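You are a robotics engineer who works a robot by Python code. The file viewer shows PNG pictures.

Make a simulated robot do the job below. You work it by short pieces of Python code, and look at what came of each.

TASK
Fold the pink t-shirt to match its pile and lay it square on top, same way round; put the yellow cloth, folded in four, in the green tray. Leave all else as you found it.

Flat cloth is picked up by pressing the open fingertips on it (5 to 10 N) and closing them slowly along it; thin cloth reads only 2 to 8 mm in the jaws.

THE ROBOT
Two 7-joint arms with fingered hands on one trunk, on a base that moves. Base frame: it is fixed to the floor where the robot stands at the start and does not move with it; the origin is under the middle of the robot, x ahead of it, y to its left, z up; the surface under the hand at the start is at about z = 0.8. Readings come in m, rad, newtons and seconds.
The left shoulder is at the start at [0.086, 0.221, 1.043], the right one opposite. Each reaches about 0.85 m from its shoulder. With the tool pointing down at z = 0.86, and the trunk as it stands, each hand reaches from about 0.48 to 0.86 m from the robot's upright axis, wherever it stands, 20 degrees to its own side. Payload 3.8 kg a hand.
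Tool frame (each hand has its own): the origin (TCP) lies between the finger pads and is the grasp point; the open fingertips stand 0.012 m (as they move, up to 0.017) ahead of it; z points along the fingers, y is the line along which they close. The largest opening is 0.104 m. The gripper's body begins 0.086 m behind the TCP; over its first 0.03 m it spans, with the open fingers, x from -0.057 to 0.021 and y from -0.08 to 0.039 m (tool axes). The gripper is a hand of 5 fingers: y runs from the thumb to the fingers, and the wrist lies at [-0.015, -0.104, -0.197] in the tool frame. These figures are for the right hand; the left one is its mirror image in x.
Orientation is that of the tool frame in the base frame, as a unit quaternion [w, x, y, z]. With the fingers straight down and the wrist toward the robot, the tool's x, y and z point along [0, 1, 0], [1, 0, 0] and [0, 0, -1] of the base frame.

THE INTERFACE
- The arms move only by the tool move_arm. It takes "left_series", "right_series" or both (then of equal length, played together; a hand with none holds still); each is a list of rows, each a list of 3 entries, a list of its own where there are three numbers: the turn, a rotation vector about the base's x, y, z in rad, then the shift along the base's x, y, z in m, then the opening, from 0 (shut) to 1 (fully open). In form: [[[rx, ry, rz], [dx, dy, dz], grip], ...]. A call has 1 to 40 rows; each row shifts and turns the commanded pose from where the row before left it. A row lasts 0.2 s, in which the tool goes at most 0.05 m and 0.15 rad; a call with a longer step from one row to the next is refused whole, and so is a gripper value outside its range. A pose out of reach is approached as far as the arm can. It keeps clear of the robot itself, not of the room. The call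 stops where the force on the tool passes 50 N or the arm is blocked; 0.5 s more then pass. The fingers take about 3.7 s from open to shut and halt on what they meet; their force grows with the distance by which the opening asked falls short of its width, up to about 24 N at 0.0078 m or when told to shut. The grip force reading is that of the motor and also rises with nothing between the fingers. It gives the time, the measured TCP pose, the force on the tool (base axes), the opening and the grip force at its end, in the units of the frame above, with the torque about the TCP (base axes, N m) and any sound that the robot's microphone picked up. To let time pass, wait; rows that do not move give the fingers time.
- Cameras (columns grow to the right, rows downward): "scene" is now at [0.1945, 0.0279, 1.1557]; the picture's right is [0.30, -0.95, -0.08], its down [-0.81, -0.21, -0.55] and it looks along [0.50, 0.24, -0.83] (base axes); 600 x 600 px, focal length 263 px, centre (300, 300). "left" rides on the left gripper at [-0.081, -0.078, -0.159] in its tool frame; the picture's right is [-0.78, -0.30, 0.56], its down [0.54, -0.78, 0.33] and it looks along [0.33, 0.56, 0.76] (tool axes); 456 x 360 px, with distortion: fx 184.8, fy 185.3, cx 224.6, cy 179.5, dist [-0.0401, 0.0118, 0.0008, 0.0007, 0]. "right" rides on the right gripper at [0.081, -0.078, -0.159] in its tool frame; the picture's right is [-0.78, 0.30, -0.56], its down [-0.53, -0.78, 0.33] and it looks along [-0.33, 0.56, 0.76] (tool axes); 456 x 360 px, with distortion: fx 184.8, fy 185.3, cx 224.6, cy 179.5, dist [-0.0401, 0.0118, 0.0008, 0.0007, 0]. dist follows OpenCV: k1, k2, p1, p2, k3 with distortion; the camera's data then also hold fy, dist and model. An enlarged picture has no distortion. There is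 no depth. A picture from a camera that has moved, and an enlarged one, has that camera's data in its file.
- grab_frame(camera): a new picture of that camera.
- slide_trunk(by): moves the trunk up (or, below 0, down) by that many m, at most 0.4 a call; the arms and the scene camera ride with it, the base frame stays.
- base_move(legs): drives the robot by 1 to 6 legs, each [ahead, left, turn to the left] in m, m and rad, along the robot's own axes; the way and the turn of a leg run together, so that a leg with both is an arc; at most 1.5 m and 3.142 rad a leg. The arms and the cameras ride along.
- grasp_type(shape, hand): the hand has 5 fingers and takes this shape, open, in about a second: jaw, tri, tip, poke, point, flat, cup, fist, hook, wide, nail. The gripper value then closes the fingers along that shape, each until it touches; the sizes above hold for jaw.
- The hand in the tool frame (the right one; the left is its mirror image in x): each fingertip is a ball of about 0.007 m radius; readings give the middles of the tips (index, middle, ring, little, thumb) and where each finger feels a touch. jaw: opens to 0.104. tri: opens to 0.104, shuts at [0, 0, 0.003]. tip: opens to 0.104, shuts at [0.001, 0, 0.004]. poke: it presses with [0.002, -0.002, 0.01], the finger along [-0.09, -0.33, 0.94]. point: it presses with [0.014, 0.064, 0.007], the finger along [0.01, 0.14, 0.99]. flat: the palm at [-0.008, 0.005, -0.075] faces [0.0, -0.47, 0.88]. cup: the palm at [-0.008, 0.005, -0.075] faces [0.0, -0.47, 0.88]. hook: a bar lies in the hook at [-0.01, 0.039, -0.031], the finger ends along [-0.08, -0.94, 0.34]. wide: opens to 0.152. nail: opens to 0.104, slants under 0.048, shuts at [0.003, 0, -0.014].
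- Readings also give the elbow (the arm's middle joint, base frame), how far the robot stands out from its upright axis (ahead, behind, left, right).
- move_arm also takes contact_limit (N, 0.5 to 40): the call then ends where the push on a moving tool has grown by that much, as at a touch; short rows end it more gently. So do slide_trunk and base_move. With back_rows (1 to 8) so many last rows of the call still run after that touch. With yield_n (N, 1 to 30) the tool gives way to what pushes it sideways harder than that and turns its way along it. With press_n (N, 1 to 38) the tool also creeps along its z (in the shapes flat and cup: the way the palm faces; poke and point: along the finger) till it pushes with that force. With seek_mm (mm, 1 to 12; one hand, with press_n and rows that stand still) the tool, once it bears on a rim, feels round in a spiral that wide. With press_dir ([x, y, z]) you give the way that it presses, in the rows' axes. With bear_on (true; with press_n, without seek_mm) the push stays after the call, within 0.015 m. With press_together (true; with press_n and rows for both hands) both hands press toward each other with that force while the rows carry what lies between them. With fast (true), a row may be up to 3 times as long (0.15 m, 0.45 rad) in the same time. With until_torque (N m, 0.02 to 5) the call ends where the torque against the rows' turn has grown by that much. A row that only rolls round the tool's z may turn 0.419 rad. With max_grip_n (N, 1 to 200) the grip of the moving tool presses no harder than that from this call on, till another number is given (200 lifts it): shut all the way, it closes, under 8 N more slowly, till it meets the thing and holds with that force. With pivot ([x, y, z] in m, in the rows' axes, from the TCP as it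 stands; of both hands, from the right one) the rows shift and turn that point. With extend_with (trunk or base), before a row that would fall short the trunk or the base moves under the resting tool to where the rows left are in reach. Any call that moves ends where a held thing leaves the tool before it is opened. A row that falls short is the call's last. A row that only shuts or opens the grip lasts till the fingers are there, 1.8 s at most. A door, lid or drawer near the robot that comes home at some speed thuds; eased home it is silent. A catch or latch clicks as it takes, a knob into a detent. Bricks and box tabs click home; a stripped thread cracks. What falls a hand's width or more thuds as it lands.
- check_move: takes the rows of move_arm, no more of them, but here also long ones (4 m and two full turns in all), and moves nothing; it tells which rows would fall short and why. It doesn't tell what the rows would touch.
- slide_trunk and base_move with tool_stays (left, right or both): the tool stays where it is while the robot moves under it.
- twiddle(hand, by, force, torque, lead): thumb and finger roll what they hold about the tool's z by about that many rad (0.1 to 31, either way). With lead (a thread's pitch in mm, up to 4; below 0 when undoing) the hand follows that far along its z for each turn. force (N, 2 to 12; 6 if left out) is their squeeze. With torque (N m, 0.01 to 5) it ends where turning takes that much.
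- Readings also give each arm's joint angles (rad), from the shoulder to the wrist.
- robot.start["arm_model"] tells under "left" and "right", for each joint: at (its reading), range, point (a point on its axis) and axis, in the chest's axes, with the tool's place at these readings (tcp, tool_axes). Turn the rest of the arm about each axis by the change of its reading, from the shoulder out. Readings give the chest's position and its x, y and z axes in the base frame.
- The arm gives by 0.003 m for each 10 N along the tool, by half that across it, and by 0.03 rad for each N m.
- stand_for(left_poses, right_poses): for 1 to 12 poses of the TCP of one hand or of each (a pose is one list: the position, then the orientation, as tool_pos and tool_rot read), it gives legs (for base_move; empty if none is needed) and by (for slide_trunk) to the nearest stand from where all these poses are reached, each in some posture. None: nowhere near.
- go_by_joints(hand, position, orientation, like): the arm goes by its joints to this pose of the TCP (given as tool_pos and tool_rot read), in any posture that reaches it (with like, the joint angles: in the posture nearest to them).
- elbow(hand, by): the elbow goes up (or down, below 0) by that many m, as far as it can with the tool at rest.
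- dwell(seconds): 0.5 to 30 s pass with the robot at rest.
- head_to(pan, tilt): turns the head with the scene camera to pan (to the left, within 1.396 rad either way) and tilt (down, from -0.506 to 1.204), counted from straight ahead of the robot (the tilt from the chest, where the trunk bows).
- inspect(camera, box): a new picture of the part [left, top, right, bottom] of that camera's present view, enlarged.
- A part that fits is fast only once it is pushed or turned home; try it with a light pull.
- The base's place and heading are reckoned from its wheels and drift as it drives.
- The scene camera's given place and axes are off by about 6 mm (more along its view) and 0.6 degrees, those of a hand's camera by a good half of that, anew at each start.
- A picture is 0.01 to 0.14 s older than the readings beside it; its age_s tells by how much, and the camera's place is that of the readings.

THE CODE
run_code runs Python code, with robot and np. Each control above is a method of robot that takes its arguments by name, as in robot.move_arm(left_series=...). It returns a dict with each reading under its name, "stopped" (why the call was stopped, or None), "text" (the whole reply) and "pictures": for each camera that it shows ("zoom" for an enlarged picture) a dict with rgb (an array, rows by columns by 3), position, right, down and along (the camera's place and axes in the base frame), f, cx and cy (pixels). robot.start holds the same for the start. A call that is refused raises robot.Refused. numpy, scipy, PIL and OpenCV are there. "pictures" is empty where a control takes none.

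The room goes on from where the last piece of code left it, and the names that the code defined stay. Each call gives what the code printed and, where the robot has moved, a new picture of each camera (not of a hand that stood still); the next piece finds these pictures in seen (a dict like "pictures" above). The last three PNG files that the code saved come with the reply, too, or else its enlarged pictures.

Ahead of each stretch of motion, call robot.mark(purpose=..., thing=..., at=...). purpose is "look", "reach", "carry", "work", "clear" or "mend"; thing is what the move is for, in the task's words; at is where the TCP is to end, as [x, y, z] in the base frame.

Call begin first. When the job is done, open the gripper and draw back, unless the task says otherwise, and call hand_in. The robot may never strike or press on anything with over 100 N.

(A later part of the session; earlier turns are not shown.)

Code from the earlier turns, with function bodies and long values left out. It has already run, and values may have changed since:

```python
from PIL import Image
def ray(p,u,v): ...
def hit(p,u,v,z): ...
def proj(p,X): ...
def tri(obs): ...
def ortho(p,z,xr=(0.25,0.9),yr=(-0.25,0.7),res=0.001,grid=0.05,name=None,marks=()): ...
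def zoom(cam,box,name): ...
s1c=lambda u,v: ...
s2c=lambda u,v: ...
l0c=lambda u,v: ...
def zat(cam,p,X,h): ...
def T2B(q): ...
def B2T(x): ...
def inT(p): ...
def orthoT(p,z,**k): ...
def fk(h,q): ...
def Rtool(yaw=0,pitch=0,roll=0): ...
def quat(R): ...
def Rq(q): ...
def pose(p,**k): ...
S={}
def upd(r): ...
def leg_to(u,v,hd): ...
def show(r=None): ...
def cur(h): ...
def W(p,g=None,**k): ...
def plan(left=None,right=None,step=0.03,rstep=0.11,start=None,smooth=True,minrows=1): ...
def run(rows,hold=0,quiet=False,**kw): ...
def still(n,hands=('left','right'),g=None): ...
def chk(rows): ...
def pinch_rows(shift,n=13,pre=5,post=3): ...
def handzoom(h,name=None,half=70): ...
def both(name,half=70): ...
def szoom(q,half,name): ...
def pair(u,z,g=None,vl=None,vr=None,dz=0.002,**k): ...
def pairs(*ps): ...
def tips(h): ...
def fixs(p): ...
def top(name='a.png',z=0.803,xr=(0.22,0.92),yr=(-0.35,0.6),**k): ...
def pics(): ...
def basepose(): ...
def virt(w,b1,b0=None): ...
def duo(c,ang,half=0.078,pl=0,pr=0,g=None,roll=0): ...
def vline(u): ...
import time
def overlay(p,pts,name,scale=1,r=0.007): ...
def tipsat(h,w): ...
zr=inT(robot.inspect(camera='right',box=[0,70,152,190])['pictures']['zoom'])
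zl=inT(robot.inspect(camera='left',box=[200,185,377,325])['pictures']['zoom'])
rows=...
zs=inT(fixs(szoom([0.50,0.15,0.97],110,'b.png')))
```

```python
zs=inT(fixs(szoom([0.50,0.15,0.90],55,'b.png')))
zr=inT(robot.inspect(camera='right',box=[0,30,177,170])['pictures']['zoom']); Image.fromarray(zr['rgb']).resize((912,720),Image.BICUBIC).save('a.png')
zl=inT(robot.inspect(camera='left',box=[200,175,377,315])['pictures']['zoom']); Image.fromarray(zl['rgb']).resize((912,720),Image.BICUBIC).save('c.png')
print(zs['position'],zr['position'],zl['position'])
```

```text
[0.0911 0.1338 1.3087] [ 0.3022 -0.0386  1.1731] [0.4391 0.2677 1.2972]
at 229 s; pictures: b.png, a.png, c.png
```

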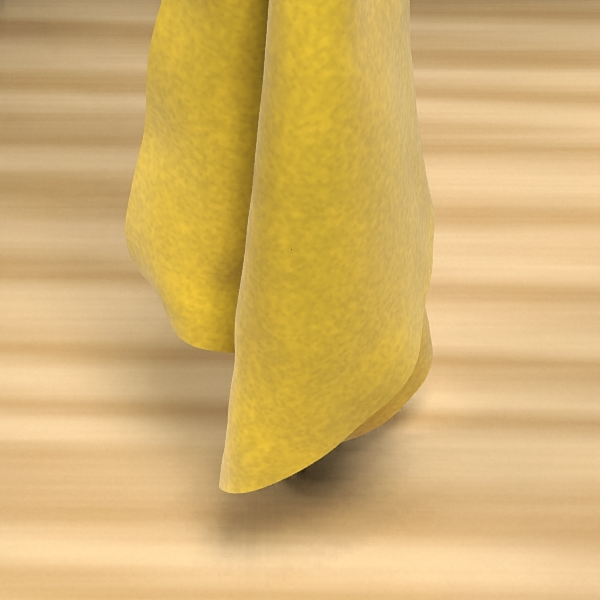

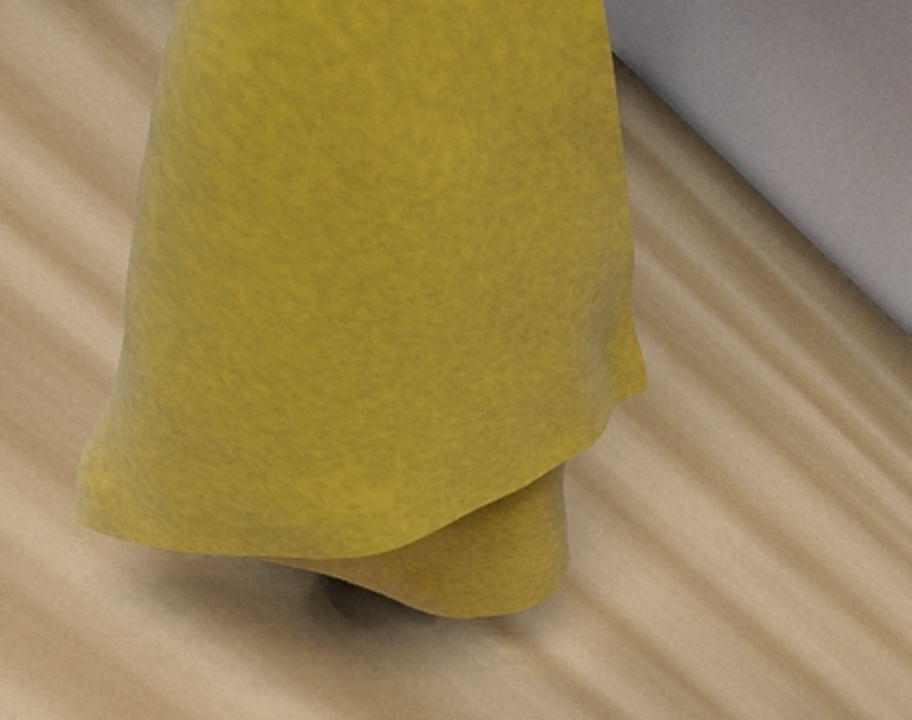

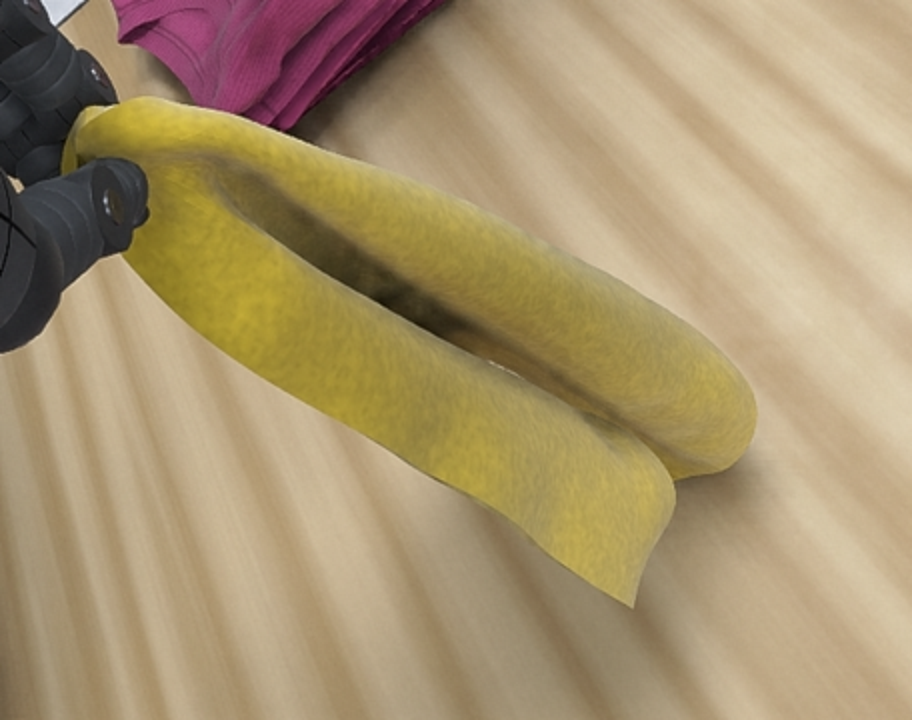

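```python
print('G',tri([(zs,127,240),(zl,634/2,607/2)]),'E',tri([(zs,433,220),(zr,647/2,388/2)]))
kg=dict(yaw=-90,roll=55)
rows=plan(left=[W([0.55,0.15,1.175],yaw=40,pitch=12)],step=0.02,rstep=0.09)
chk(rows)
chk(plan(left=[W([0.55,0.15,1.175],yaw=40,pitch=12)]*3+[W([0.55,0.33,1.10],yaw=-10,pitch=12)],right=[W([0.40,0.03,1.0],0.55,yaw=-45,roll=25),W([0.42,0.15,0.97],0.55,**kg),W([0.50,0.15,0.93],0.55,**kg),W([0.55,0.10,1.10],yaw=10,pitch=12)],step=0.03))
```

```text
G (array([0.503 , 0.2196, 0.9251]), [[1.9, -0.8], [1.2, 0.9]]) E (array([0.5361, 0.1002, 0.9213]), [[-3.0, -30.6], [-10.8, 15.1]])
every row is in reach
left fingertips at the last pose, as now bent (base frame): [[0.527, 0.245, 1.172], [0.513, 0.248, 1.173], [0.499, 0.258, 1.174], [0.487, 0.267, 1.187], [0.517, 0.237, 1.174]]
right hand would fall short: row 14, 15, 16, 17, 18 (row 14: joint 6, 7 at its end (1 is at the shoulder); short by 0.031 m and 0.175 rad; another posture of the arm reaches the last pose; with extend_with the robot looks for a place from which the rows are in reach)
left fingertips at the last pose, as now bent (base frame): [[0.501, 0.412, 1.098], [0.494, 0.425, 1.099], [0.493, 0.443, 1.101], [0.492, 0.458, 1.113], [0.488, 0.415, 1.1]]
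right fingertips at the last pose, as now bent (base frame): [[0.548, 0.201, 1.101], [0.554, 0.185, 1.101], [0.56, 0.169, 1.104], [0.564, 0.155, 1.118], [0.503, 0.179, 1.092]]
at 229 s; pictures: scene
```

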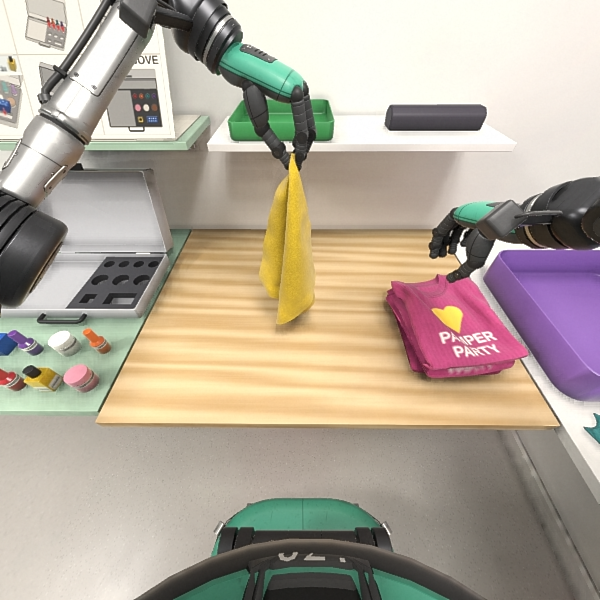

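```python
for yl,pl_ in ((80,-15),(65,-10)):
    kg=dict(yaw=yl-119,roll=52)
    Lw=W([0.54,0.20,1.175],yaw=yl,pitch=pl_)
    print(yl)
    chk(plan(left=[W([0.52,0.19,1.175],yaw=-10,pitch=0),Lw,Lw,W([0.55,0.33,1.10],yaw=-40,pitch=5)],right=[W([0.42,-0.05,1.02],0.55,yaw=-10,roll=20),W([0.48,0.06,0.99],0.55,**kg),W([0.54,0.135,0.95],0.55,**kg),W([0.55,0.10,1.10],yaw=10,pitch=12)],step=0.04,rstep=0.14))
```

```text
80
every row is in reach
left fingertips at the last pose, as now bent (base frame): [[0.498, 0.407, 1.097], [0.499, 0.422, 1.098], [0.506, 0.437, 1.1], [0.515, 0.449, 1.112], [0.489, 0.415, 1.1]]
right fingertips at the last pose, as now bent (base frame): [[0.547, 0.201, 1.101], [0.554, 0.185, 1.101], [0.56, 0.169, 1.104], [0.564, 0.155, 1.117], [0.503, 0.179, 1.092]]
65
every row is in reach
left fingertips at the last pose, as now bent (base frame): [[0.498, 0.407, 1.097], [0.499, 0.422, 1.098], [0.506, 0.437, 1.1], [0.515, 0.45, 1.112], [0.488, 0.415, 1.1]]
right fingertips at the last pose, as now bent (base frame): [[0.547, 0.201, 1.101], [0.554, 0.185, 1.101], [0.56, 0.169, 1.105], [0.564, 0.155, 1.118], [0.503, 0.179, 1.092]]
at 229 s; pictures: scene
```

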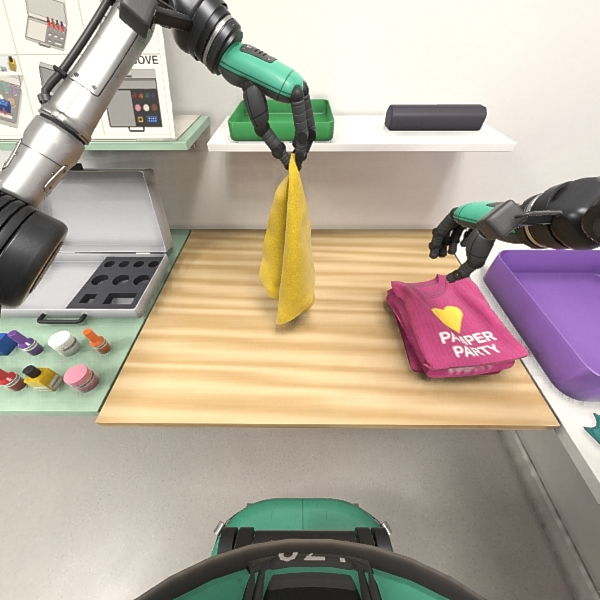

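```python
robot.mark(purpose='reach',thing='yellow cloth, second corner',at=list(T2B([0.54,0.135,0.95])))
rows=plan(left=[W([0.515,0.18,1.178],yaw=-15,pitch=3),W([0.54,0.20,1.178],yaw=75,pitch=-5)],right=[W([0.42,-0.06,1.03],0.5,yaw=-12,roll=22),W([0.44,0.01,1.0],0.55,yaw=-40,roll=48)],step=0.02,rstep=0.095)
r=run(rows)
r=upd(robot.dwell(seconds=3.0))
def snap3(X,hs=55,hh=70):
    out={}
    out['scene']=inT(fixs(szoom(X,hs,'b.png')))
    for h,n in (('left','c.png'),('right','a.png')):
        p=robot.grab_frame(camera=h)['pictures'][h]; u,v=proj(p,T2B(X)); w=int(hh*1.267)
        u=int(min(max(u,w),456-w)); v=int(min(max(v,hh),360-hh))
        z=inT(robot.inspect(camera=h,box=[u-w,v-hh,u+w,v+hh])['pictures']['zoom']); Image.fromarray(z['rgb']).resize((912,720),Image.BICUBIC).save(n); out[h]=z
    return out
Z=snap3([0.54,0.16,0.94],hh=90)
```

```text
rows 33
stopped: None t 236.2
left T [0.5399 0.2    1.1781] F [0.3, -0.4, -0.2] open 0.0012 gf 23.6 q [2.155, 0.023, -1.772, 0.826, 1.515, -2.018, 1.95] elbow [0.26 0.33 1.31]
right T [0.4397 0.0094 1.    ] F [0.1, -0.2, -0.1] open 0.0562 gf 0.1 q [0.332, 0.679, -0.415, 2.435, 0.182, -1.401, 1.782] elbow [ 0.07 -0.26  0.96]
["left joints allow a turn about the tool's z of: [3.142, -0.175]", "right joints allow a turn about the tool's z of: [0.698, -6.283]"]
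at 240 s; pictures: scene, right, left, b.png, c.png, a.png
```

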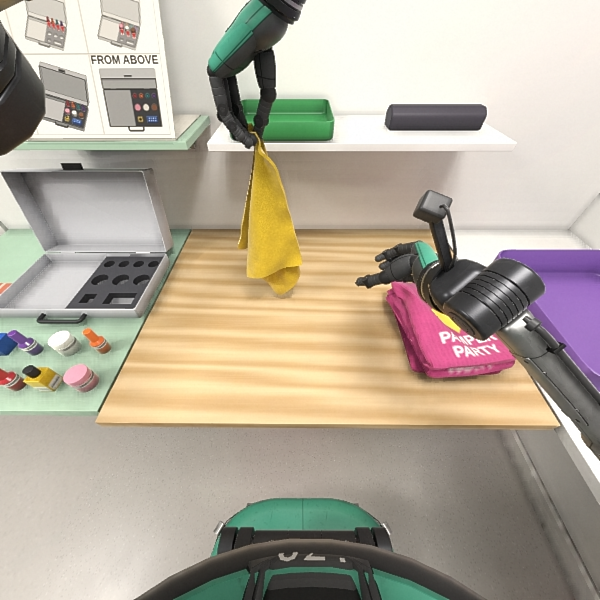

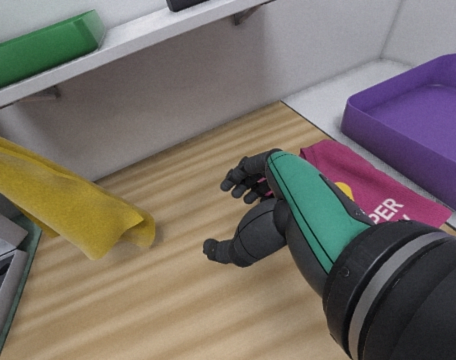

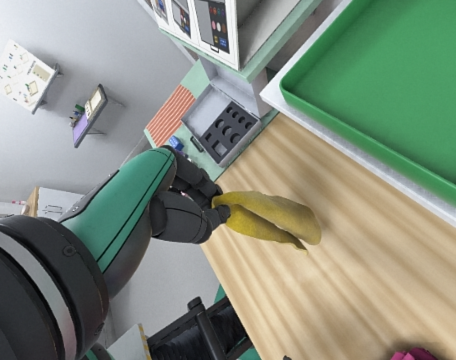

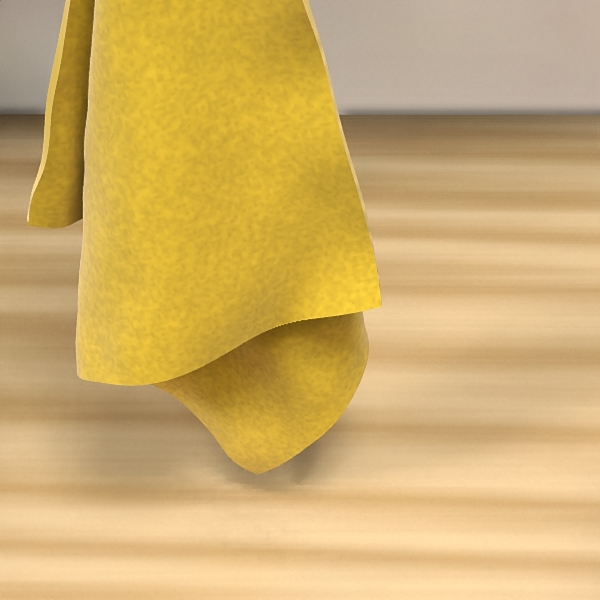

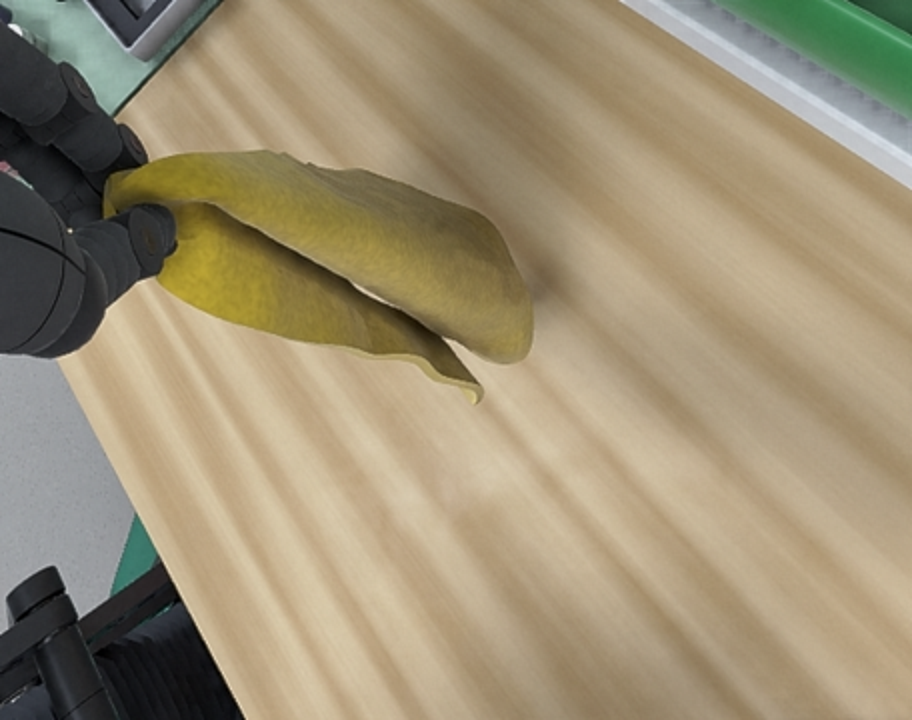

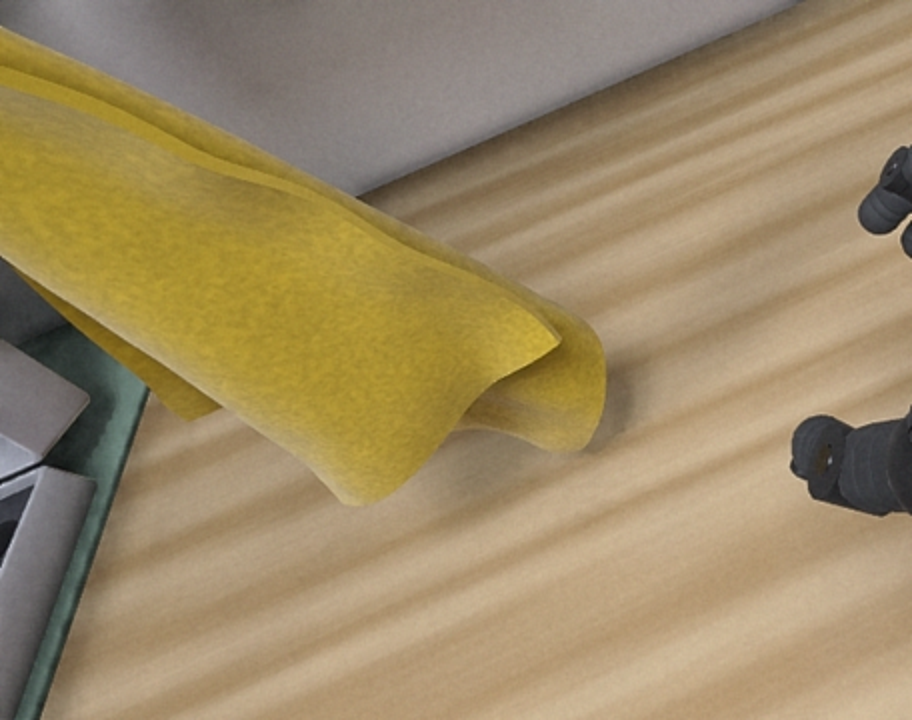

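```python
zs,zl,zr=Z['scene'],Z['left'],Z['right']
print('G',tri([(zs,381,306),(zl,476/2,403/2),(zr,560/2,343/2)]))
print('behind',tri([(zs,368,350),(zl,512/2,363/2),(zr,603/2,390/2)]))
print('Gfold',tri([(zs,80,378),(zr,355/2,505/2)]))
print('bottom mid',tri([(zs,270,332),(zr,487/2,388/2)]))
def rayat(p,a,others,ts):
    d=ray(p,*a)
    for t in ts:
        X=p['position']+d*t; print('  ',X.round(3),[(2*proj(o,X)).round().tolist() for o in others])
rayat(zs,(362,205),(zl,zr),(0.54,0.55,0.56,0.57,0.58))
def ymask(im):
    im=im.astype(int); return (im[...,0]-im[...,2]>95)&(im[...,1]-im[...,2]>80)&(im[...,2]<90)
for i in range(6):
    p=robot.inspect(camera='scene',box=[255,225,315,285]); m=ymask(p['pictures']['zoom']['rgb']); cols=np.where(m[330:400].any(0))[0]
    print(p.get('time'),cols.max() if len(cols) else None, np.where(m[:, 380:].any(1))[0].max() if m[:,380:].any() else None)
    time.sleep(0.2)
```

```text
G (array([0.5345, 0.1316, 0.9329]), [[-5.9, 5.2], [6.7, 5.2], [-6.6, 1.3]])
behind (array([0.5518, 0.1384, 0.8833]), [[-8.8, 23.0], [2.6, 6.2], [-7.3, -10.4]])
Gfold (array([0.5438, 0.2573, 0.8827]), [[4.2, 9.6], [-4.2, -2.8]])
bottom mid (array([0.5507, 0.1755, 0.9064]), [[1.2, 3.0], [-1.2, -0.9]])
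   [0.527 0.136 0.99 ] [[448.0, 424.0], [442.0, 294.0]]
   [0.535 0.136 0.984] [[464.0, 411.0], [453.0, 285.0]]
   [0.543 0.137 0.978] [[480.0, 398.0], [464.0, 277.0]]
   [0.552 0.137 0.972] [[496.0, 385.0], [474.0, 270.0]]
   [0.56  0.137 0.966] [[511.0, 373.0], [483.0, 262.0]]
None 471 599
None 471 599
None 471 599
None 471 599
None 471 599
None 471 599
at 240 s; pictures: 483_zoom.png, 484_zoom.png, 485_zoom.png
```

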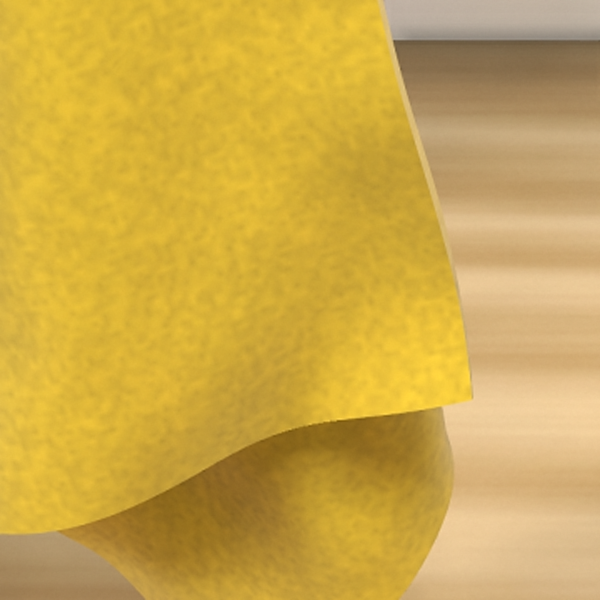

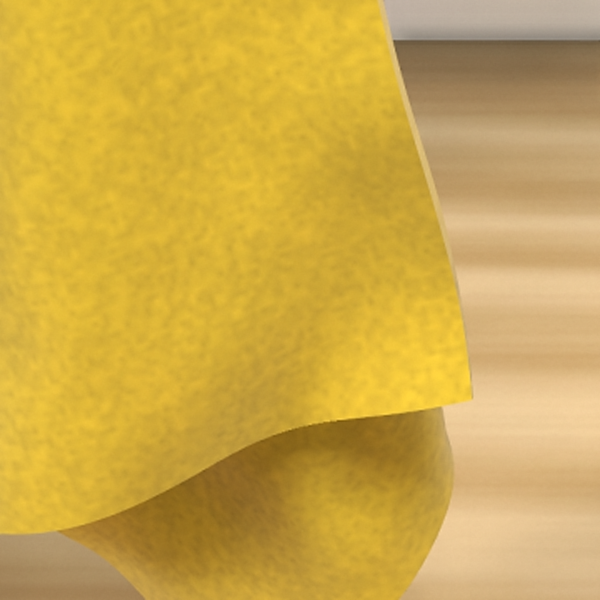

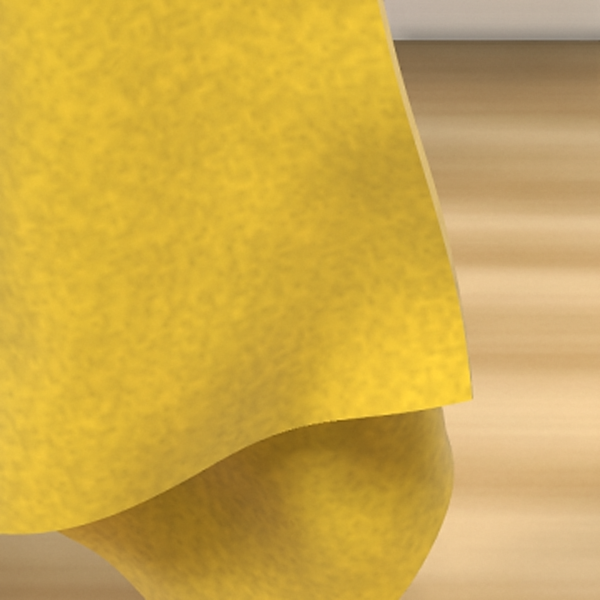

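```python
for px in [(400,312),(445,340),(480,355),(525,320),(500,240),(440,195),(420,362),(460,385),(430,345)]:
    print(px,hit(zl,px[0]/2,px[1]/2,0.945).round(3))
kg=dict(yaw=-20,roll=58)
gw=W([0.538,0.153,0.945],0.3,**kg)
def tipsg(h,w,g):
    y=0.007+0.052*g; sx=1 if h=='right' else -1
    T=np.array([[0.006*sx,y,0.004],[-0.011*sx,y,0.004],[-0.028*sx,y,0],[0,-y-0.001,0.003]])
    return w[0]+T@w[1].T
tp=tipsg('right',gw,0.3); print(tp)
overlay(zl,tp,'a.png',2); overlay(zs,tp,'b.png'); overlay(zr,tp,'c.png',2)
```

```text
(400, 312) [0.537 0.191 0.945]
(445, 340) [0.545 0.167 0.945]
(480, 355) [0.552 0.152 0.945]
(525, 320) [0.58  0.151 0.945]
(500, 240) [0.599 0.184 0.945]
(440, 195) [0.595 0.22  0.945]
(420, 362) [0.528 0.167 0.945]
(460, 385) [0.535 0.148 0.945]
(430, 345) [0.537 0.17  0.945]
[[0.5615 0.1514 0.948 ]
 [0.5584 0.143  0.9336]
 [0.5542 0.1313 0.9213]
 [0.5167 0.1635 0.9434]]
at 240 s; pictures: a.png, b.png, c.png
```

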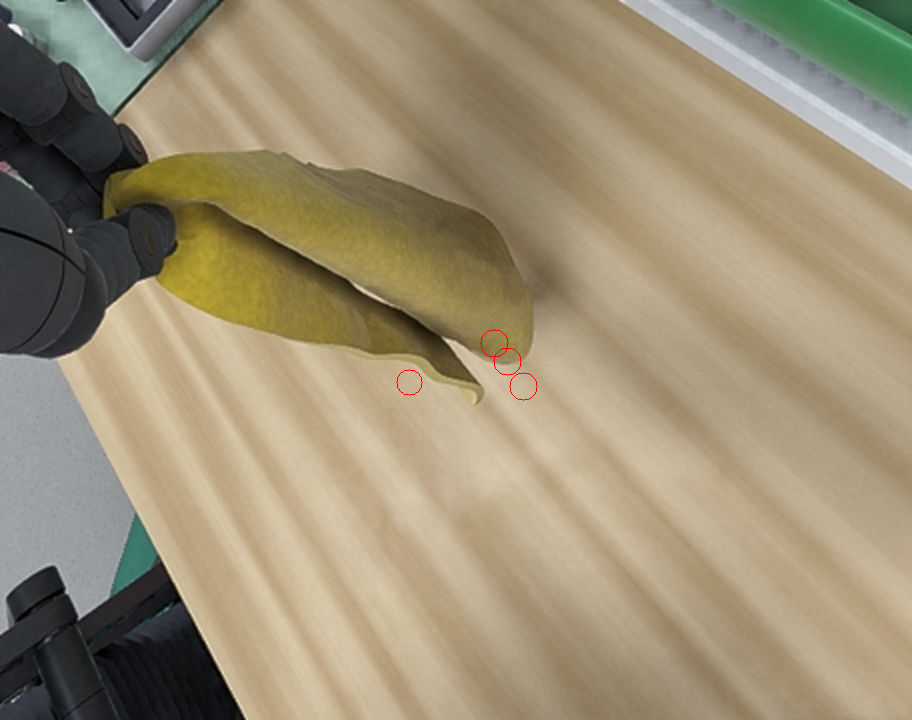

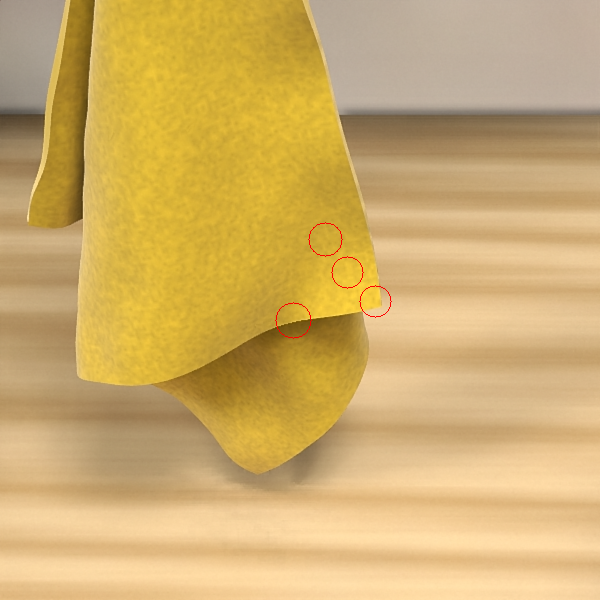

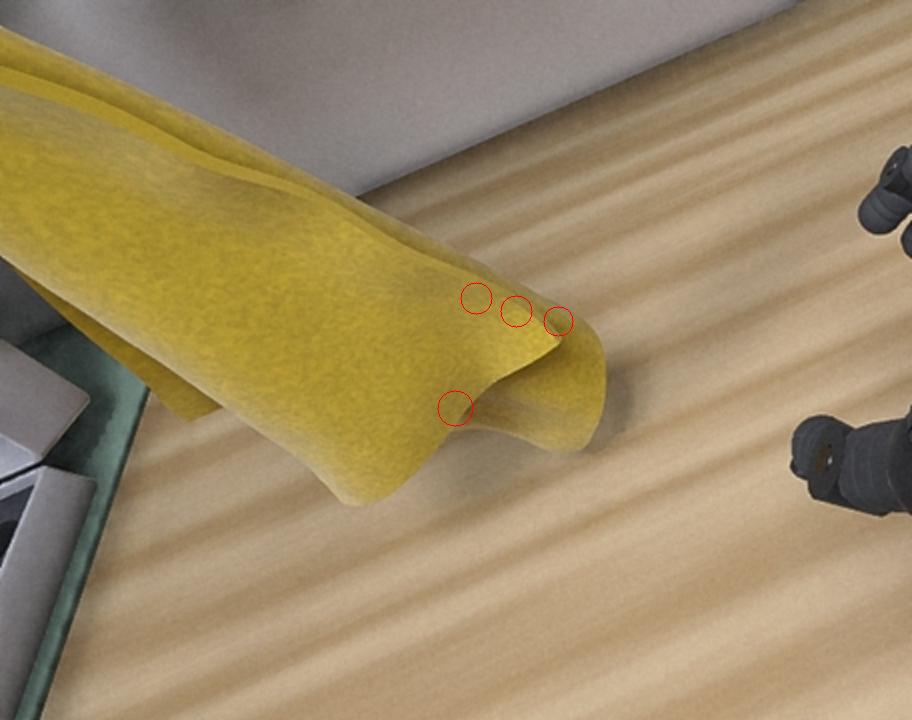

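```python
r=run(plan(right=[W([0.51,0.075,0.965],0.36,**kg),W([0.531,0.112,0.946],0.32,**kg)],step=0.02))
Z=snap3([0.54,0.14,0.94],hs=40,hh=60)
```

```text
rows 8
stopped: None t 241.8
left T [0.5404 0.2    1.1781] F [-0.3, 0.0, -0.2] open 0.0012 gf 24.1 q [2.155, 0.023, -1.772, 0.824, 1.513, -2.016, 1.946] elbow [0.26 0.33 1.31]
right T [0.5316 0.113  0.9458] F [0.4, -0.5, 0.3] open 0.0339 gf 0.1 q [0.517, 0.483, -0.595, 1.908, 0.379, -0.827, 1.499] elbow [ 0.12 -0.21  0.95]
["right joints allow a turn about the tool's z of: [2.269, -6.109]"]
at 242 s; pictures: scene, right, b.png, c.png, a.png
```

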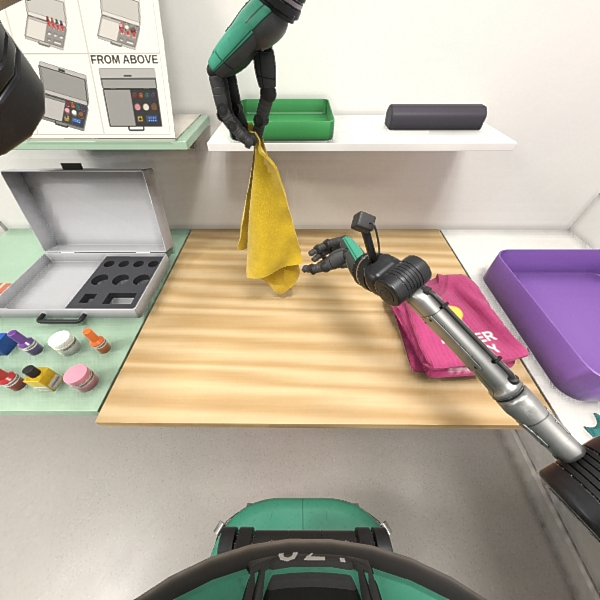

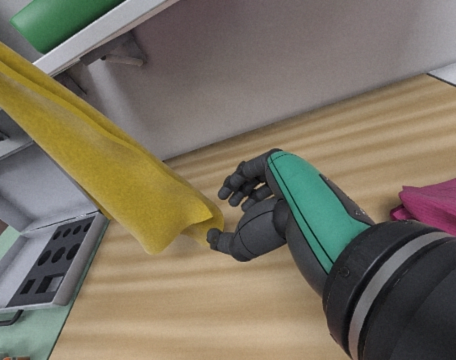

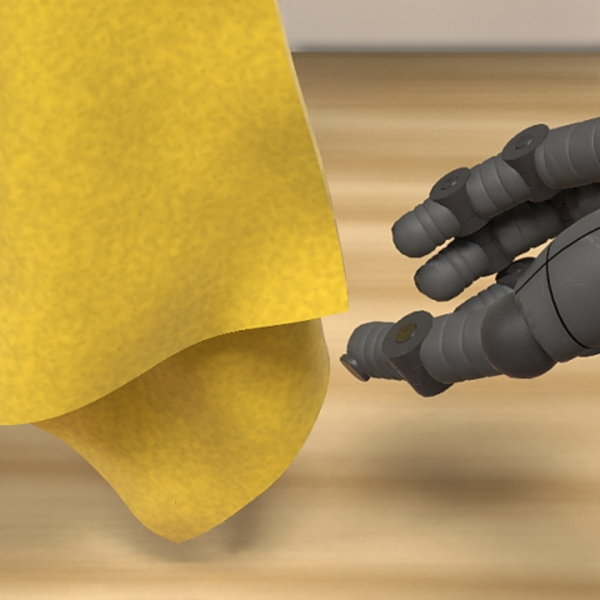

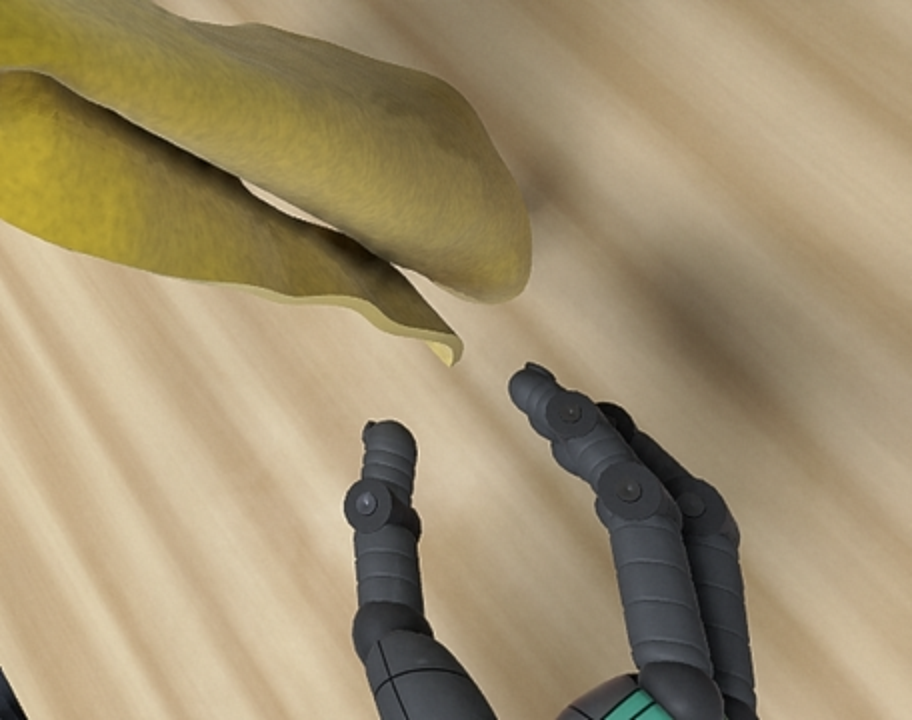

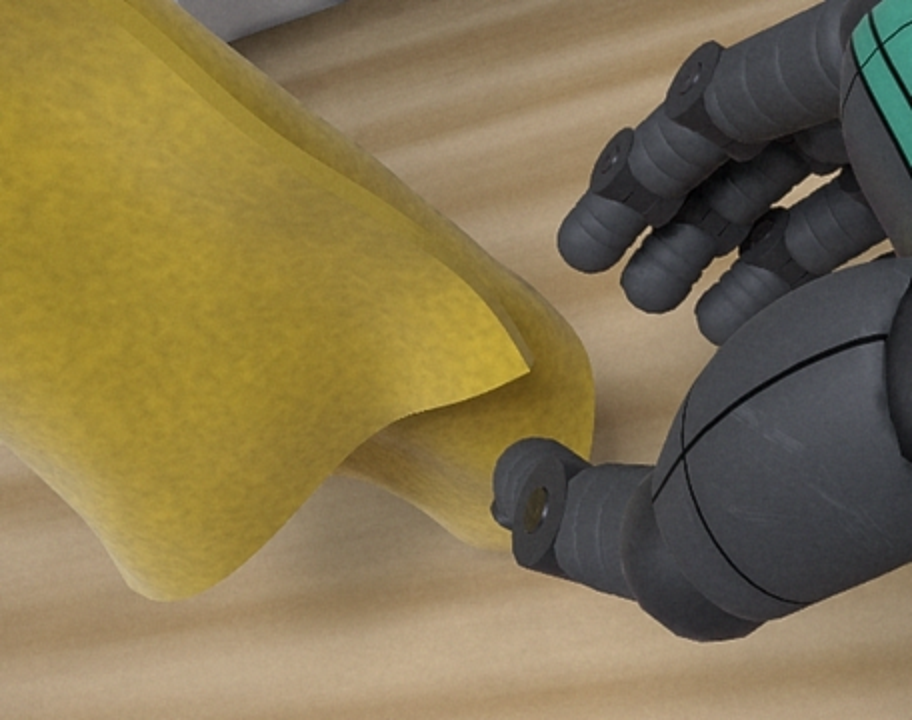

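```python
zs,zl,zr=Z['scene'],Z['left'],Z['right']
print('G',tri([(zs,348,312),(zl,452/2,364/2),(zr,529/2,372/2)]),'idx',tri([(zs,413,236),(zl,532/2,388/2),(zr,590/2,240/2)]),B2T(tips('right')[0]))
p0=cur('right')[0]
for dv in (0,0.015,0.025,0.04):
    t=B2T(tips('right'))+[0.003*min(1,dv/0.015),dv,0]; print(dv,(2*proj(zl,t[[0,1,4]])).round().tolist(),proj(zs,t[[0,1,4]]).round().tolist())
```

```text
G (array([0.5386, 0.1317, 0.9331]), [[-13.2, 0.5], [8.2, 7.3], [-5.8, 1.9]]) idx (array([0.554 , 0.1126, 0.9486]), [[-13.3, 1.3], [8.9, 8.3], [-5.8, 1.4]]) [0.5564 0.1107 0.9487]
0 [[561.0, 405.0], [582.0, 433.0], [415.0, 462.0]] [[406.0, 232.0], [435.0, 276.0], [365.0, 350.0]]
0.015 [[528.0, 355.0], [548.0, 384.0], [387.0, 414.0]] [[355.0, 226.0], [384.0, 270.0], [311.0, 344.0]]
0.025 [[501.0, 328.0], [522.0, 356.0], [364.0, 387.0]] [[321.0, 226.0], [351.0, 270.0], [276.0, 344.0]]
0.04 [[463.0, 288.0], [484.0, 317.0], [331.0, 348.0]] [[270.0, 226.0], [301.0, 270.0], [222.0, 344.0]]
at 242 s; pictures: none, as the robot has not moved
```

```python
robot.mark(purpose='work',thing='yellow cloth: take the second corner',at=list(T2B([0.535,0.152,0.945])))
r=run(plan(right=[W([0.532,0.135,0.946],0.29,**kg),W([0.532,0.150,0.945],0.24,**kg),W([0.537,0.152,0.945],0.0,**kg)],step=0.008),hold=3)
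Z=snap3([0.54,0.16,0.94],hs=45,hh=60)
```

```text
rows 13
stopped: None t 245.7
left T [0.5405 0.2002 1.178 ] F [0.0, 0.0, -0.1] open 0.0012 gf 23.9 q [2.155, 0.023, -1.772, 0.824, 1.513, -2.016, 1.946] elbow [0.26 0.33 1.31]
right T [0.5371 0.1514 0.945 ] F [0.3, -0.2, -0.1] open 0.0043 gf 24.1 q [0.548, 0.368, -0.637, 1.848, 0.283, -0.859, 1.52] elbow [ 0.14 -0.18  0.94]
["right joints allow a turn about the tool's z of: [2.443, -6.109]"]
at 247 s; pictures: scene, right, b.png, c.png, a.png
```

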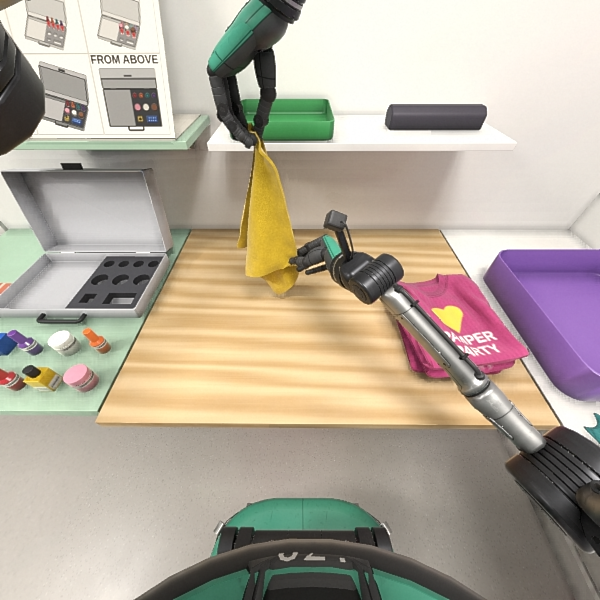

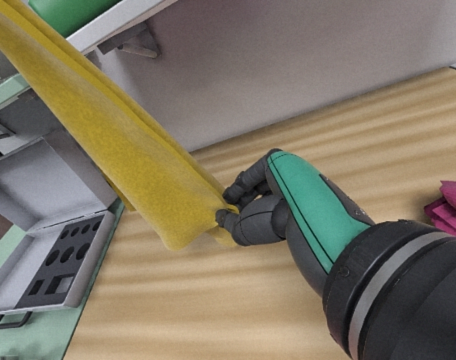

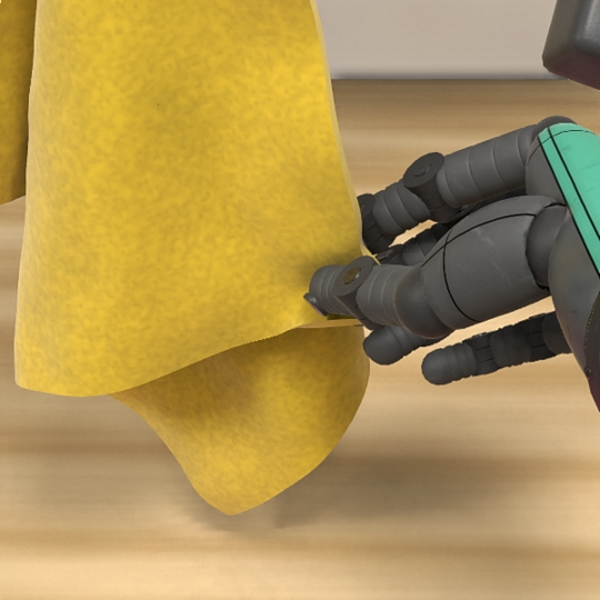

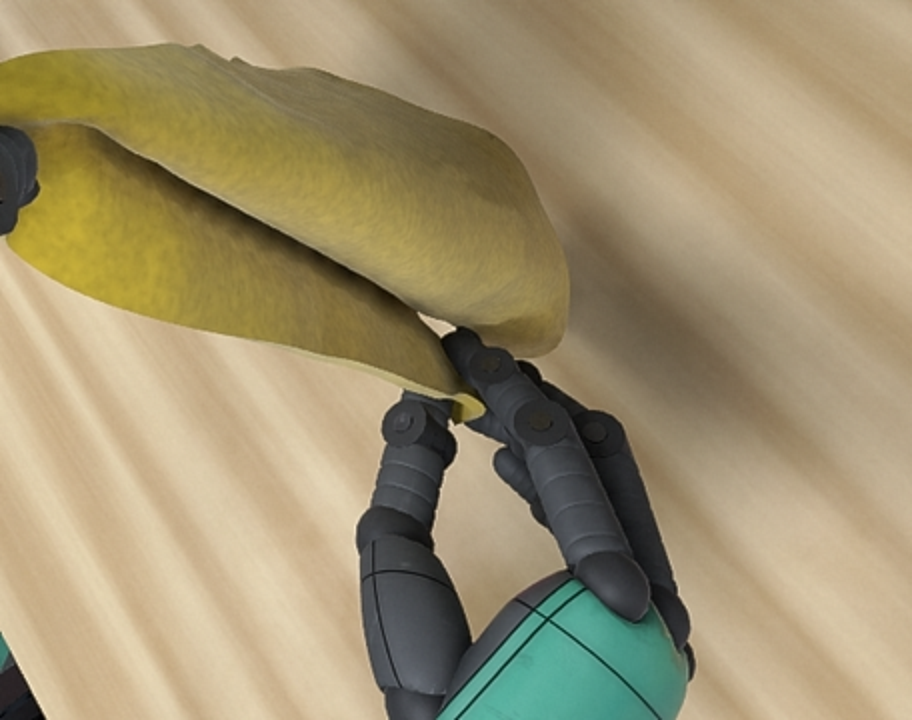

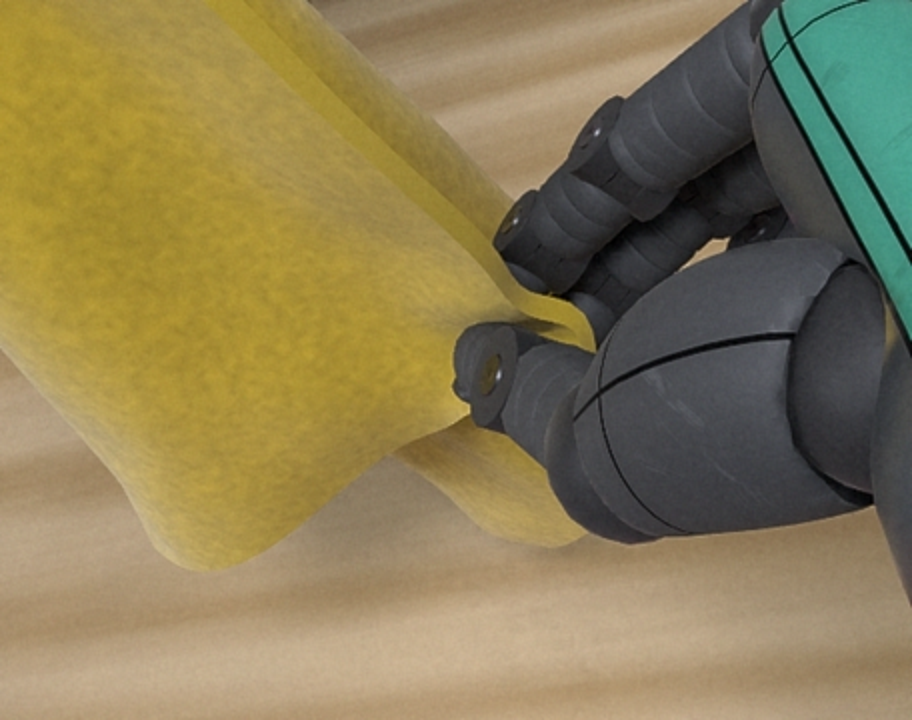

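```python
kL=dict(yaw=100,pitch=-38); kR=dict(yaw=0,roll=20,pitch=5)
rows=plan(left=[W([0.55,0.27,1.165],yaw=88,pitch=-25),W([0.57,0.325,1.10],**kL)],right=[W([0.55,0.105,1.005],yaw=-10,roll=42),W([0.57,0.093,1.10],**kR)],step=0.018,rstep=0.08)
chk(plan(left=[W([0.55,0.27,1.165],yaw=88,pitch=-25),W([0.57,0.325,1.10],**kL),W([0.60,0.325,1.05],**kL),W([0.48,0.325,0.93],**kL),W([0.37,0.325,0.835],**kL)],right=[W([0.55,0.105,1.005],yaw=-10,roll=42),W([0.57,0.093,1.10],**kR),W([0.60,0.093,1.05],**kR),W([0.48,0.093,0.93],**kR),W([0.37,0.093,0.835],**kR)],step=0.03))
```

```text
every row is in reach
left fingertips at the last pose, as now bent (base frame): [[0.313, 0.387, 0.823], [0.301, 0.378, 0.832], [0.285, 0.373, 0.833], [0.268, 0.377, 0.841], [0.314, 0.382, 0.834]]
right fingertips at the last pose, as now bent (base frame): [[0.359, 0.157, 0.833], [0.358, 0.142, 0.829], [0.358, 0.127, 0.825], [0.362, 0.109, 0.832], [0.348, 0.151, 0.834]]
at 247 s; pictures: scene
```

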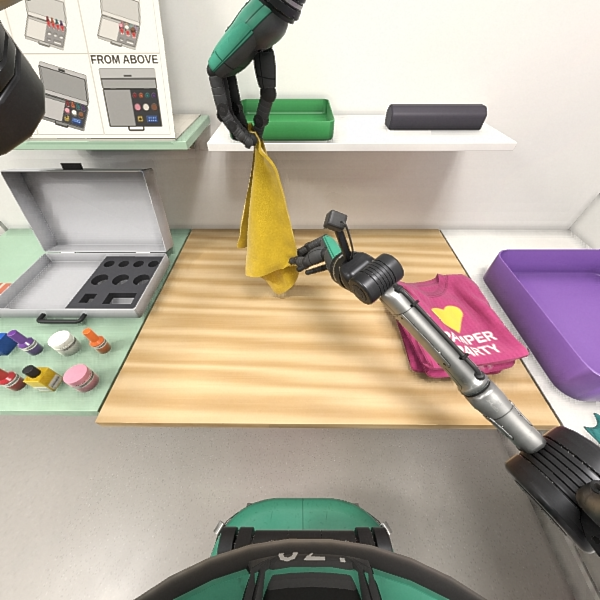

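```python
rows=plan(left=[W([0.545,0.27,1.165],yaw=88,pitch=-25),W([0.555,0.325,1.10],**kL)],right=[W([0.545,0.108,1.008],yaw=-10,roll=42),W([0.555,0.093,1.10],**kR)],step=0.018,rstep=0.08)
pl_=np.cumsum([r_[1] for r_ in rows['left_series']],0)+S['left_tool_pos']; pr_=np.cumsum([r_[1] for r_ in rows['right_series']],0)+S['right_tool_pos']
print(np.linalg.norm(pl_-pr_,axis=1).round(3))
robot.mark(purpose='work',thing='yellow cloth: spread it by two corners',at=list(T2B([0.555,0.093,1.10])))
r=run(rows)
zs=inT(fixs(szoom([0.55,0.21,0.97],110,'b.png')))
```

```text
[0.235 0.232 0.229 0.228 0.226 0.225 0.223 0.221 0.222 0.225 0.232]
rows 11
stopped: None t 249.9
left T [0.5538 0.3246 1.0991] F [-0.1, -0.6, 0.3] open 0.0012 gf 24.4 q [2.063, 0.623, -1.791, 1.162, 1.868, -1.691, 2.276] elbow [0.24 0.5  1.27]
right T [0.555  0.0923 1.1003] F [0.0, 0.1, -0.4] open 0.0012 gf 23.7 q [1.258, 0.433, -0.744, 1.674, 0.798, -1.487, 0.929] elbow [ 0.25 -0.19  1.09]
["left joints allow a turn about the tool's z of: [3.84, -0.698]", "right joints allow a turn about the tool's z of: [1.92, -2.094]"]
at 250 s; pictures: scene, right, left, b.png
```

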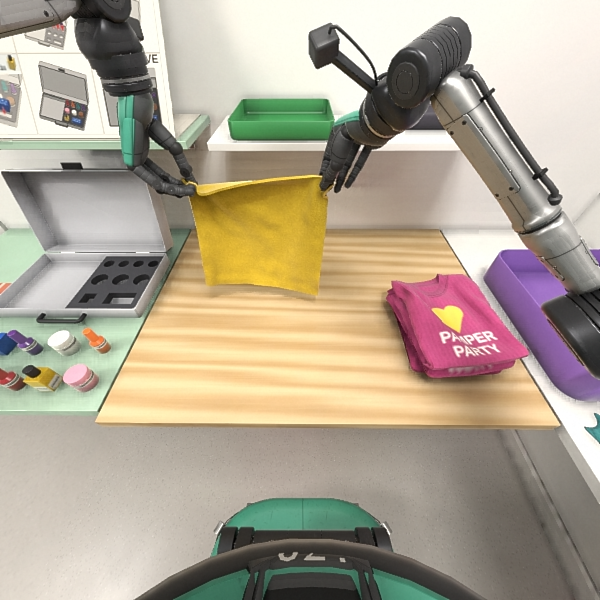

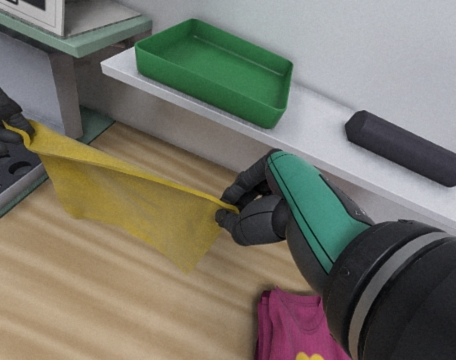

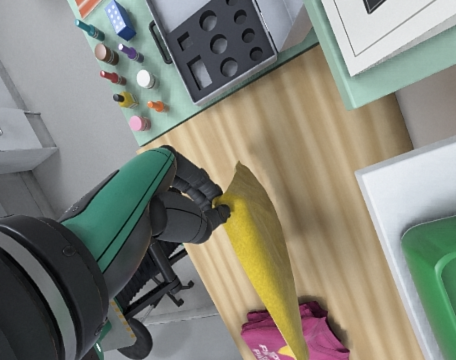

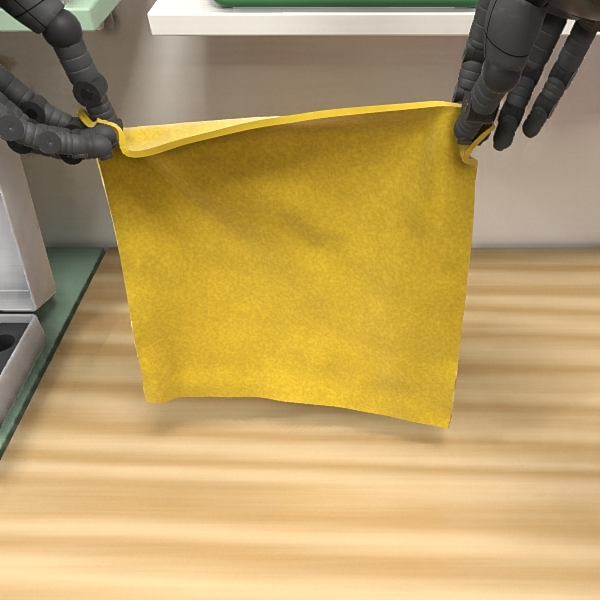

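```python
Q=pics()
a,e1=tri([(zs,146,402),(Q['right'],76,219),(Q['left'],238,161)]); b,e2=tri([(zs,450,428),(Q['right'],191,272)])
print(a,e1,b,e2,np.linalg.norm(a-b))
vl,vr=0.325,0.093
def P2(u,z,g=None,kl=None,kr=None,dv=0,du=0): return W([u+du,vl+dv,z],g,**(kl or kL)),W([u-du,vr+dv,z+0.002],g,**(kr or kR))
kRb=dict(yaw=0,roll=15,pitch=-12); kRf=dict(yaw=0,roll=12,pitch=28)
path=[P2(0.39,1.085,kr=kRb),P2(0.39,1.045,kr=kRb),P2(0.44,1.01,kr=kRb),P2(0.52,0.955,kr=kRb),P2(0.575,0.925,kr=kRb),P2(0.50,0.905),P2(0.41,0.835,kr=kRf),P2(0.38,0.89,kr=kRf)]
chk(plan(**pairs(*path),step=0.03))
```

```text
[0.5421 0.355  0.8582] [[5.4, 4.0], [-8.3, -0.7], [4.2, 1.3]] [0.5421 0.086  0.8284] [[2.9, -0.0], [-1.1, -0.5]] 0.2706807311879972
every row is in reach
left fingertips at the last pose, as now bent (base frame): [[0.324, 0.39, 0.879], [0.312, 0.381, 0.888], [0.296, 0.376, 0.889], [0.279, 0.379, 0.897], [0.325, 0.384, 0.89]]
right fingertips at the last pose, as now bent (base frame): [[0.37, 0.159, 0.894], [0.369, 0.143, 0.89], [0.37, 0.128, 0.888], [0.37, 0.111, 0.897], [0.358, 0.154, 0.89]]
at 252 s; pictures: scene
```

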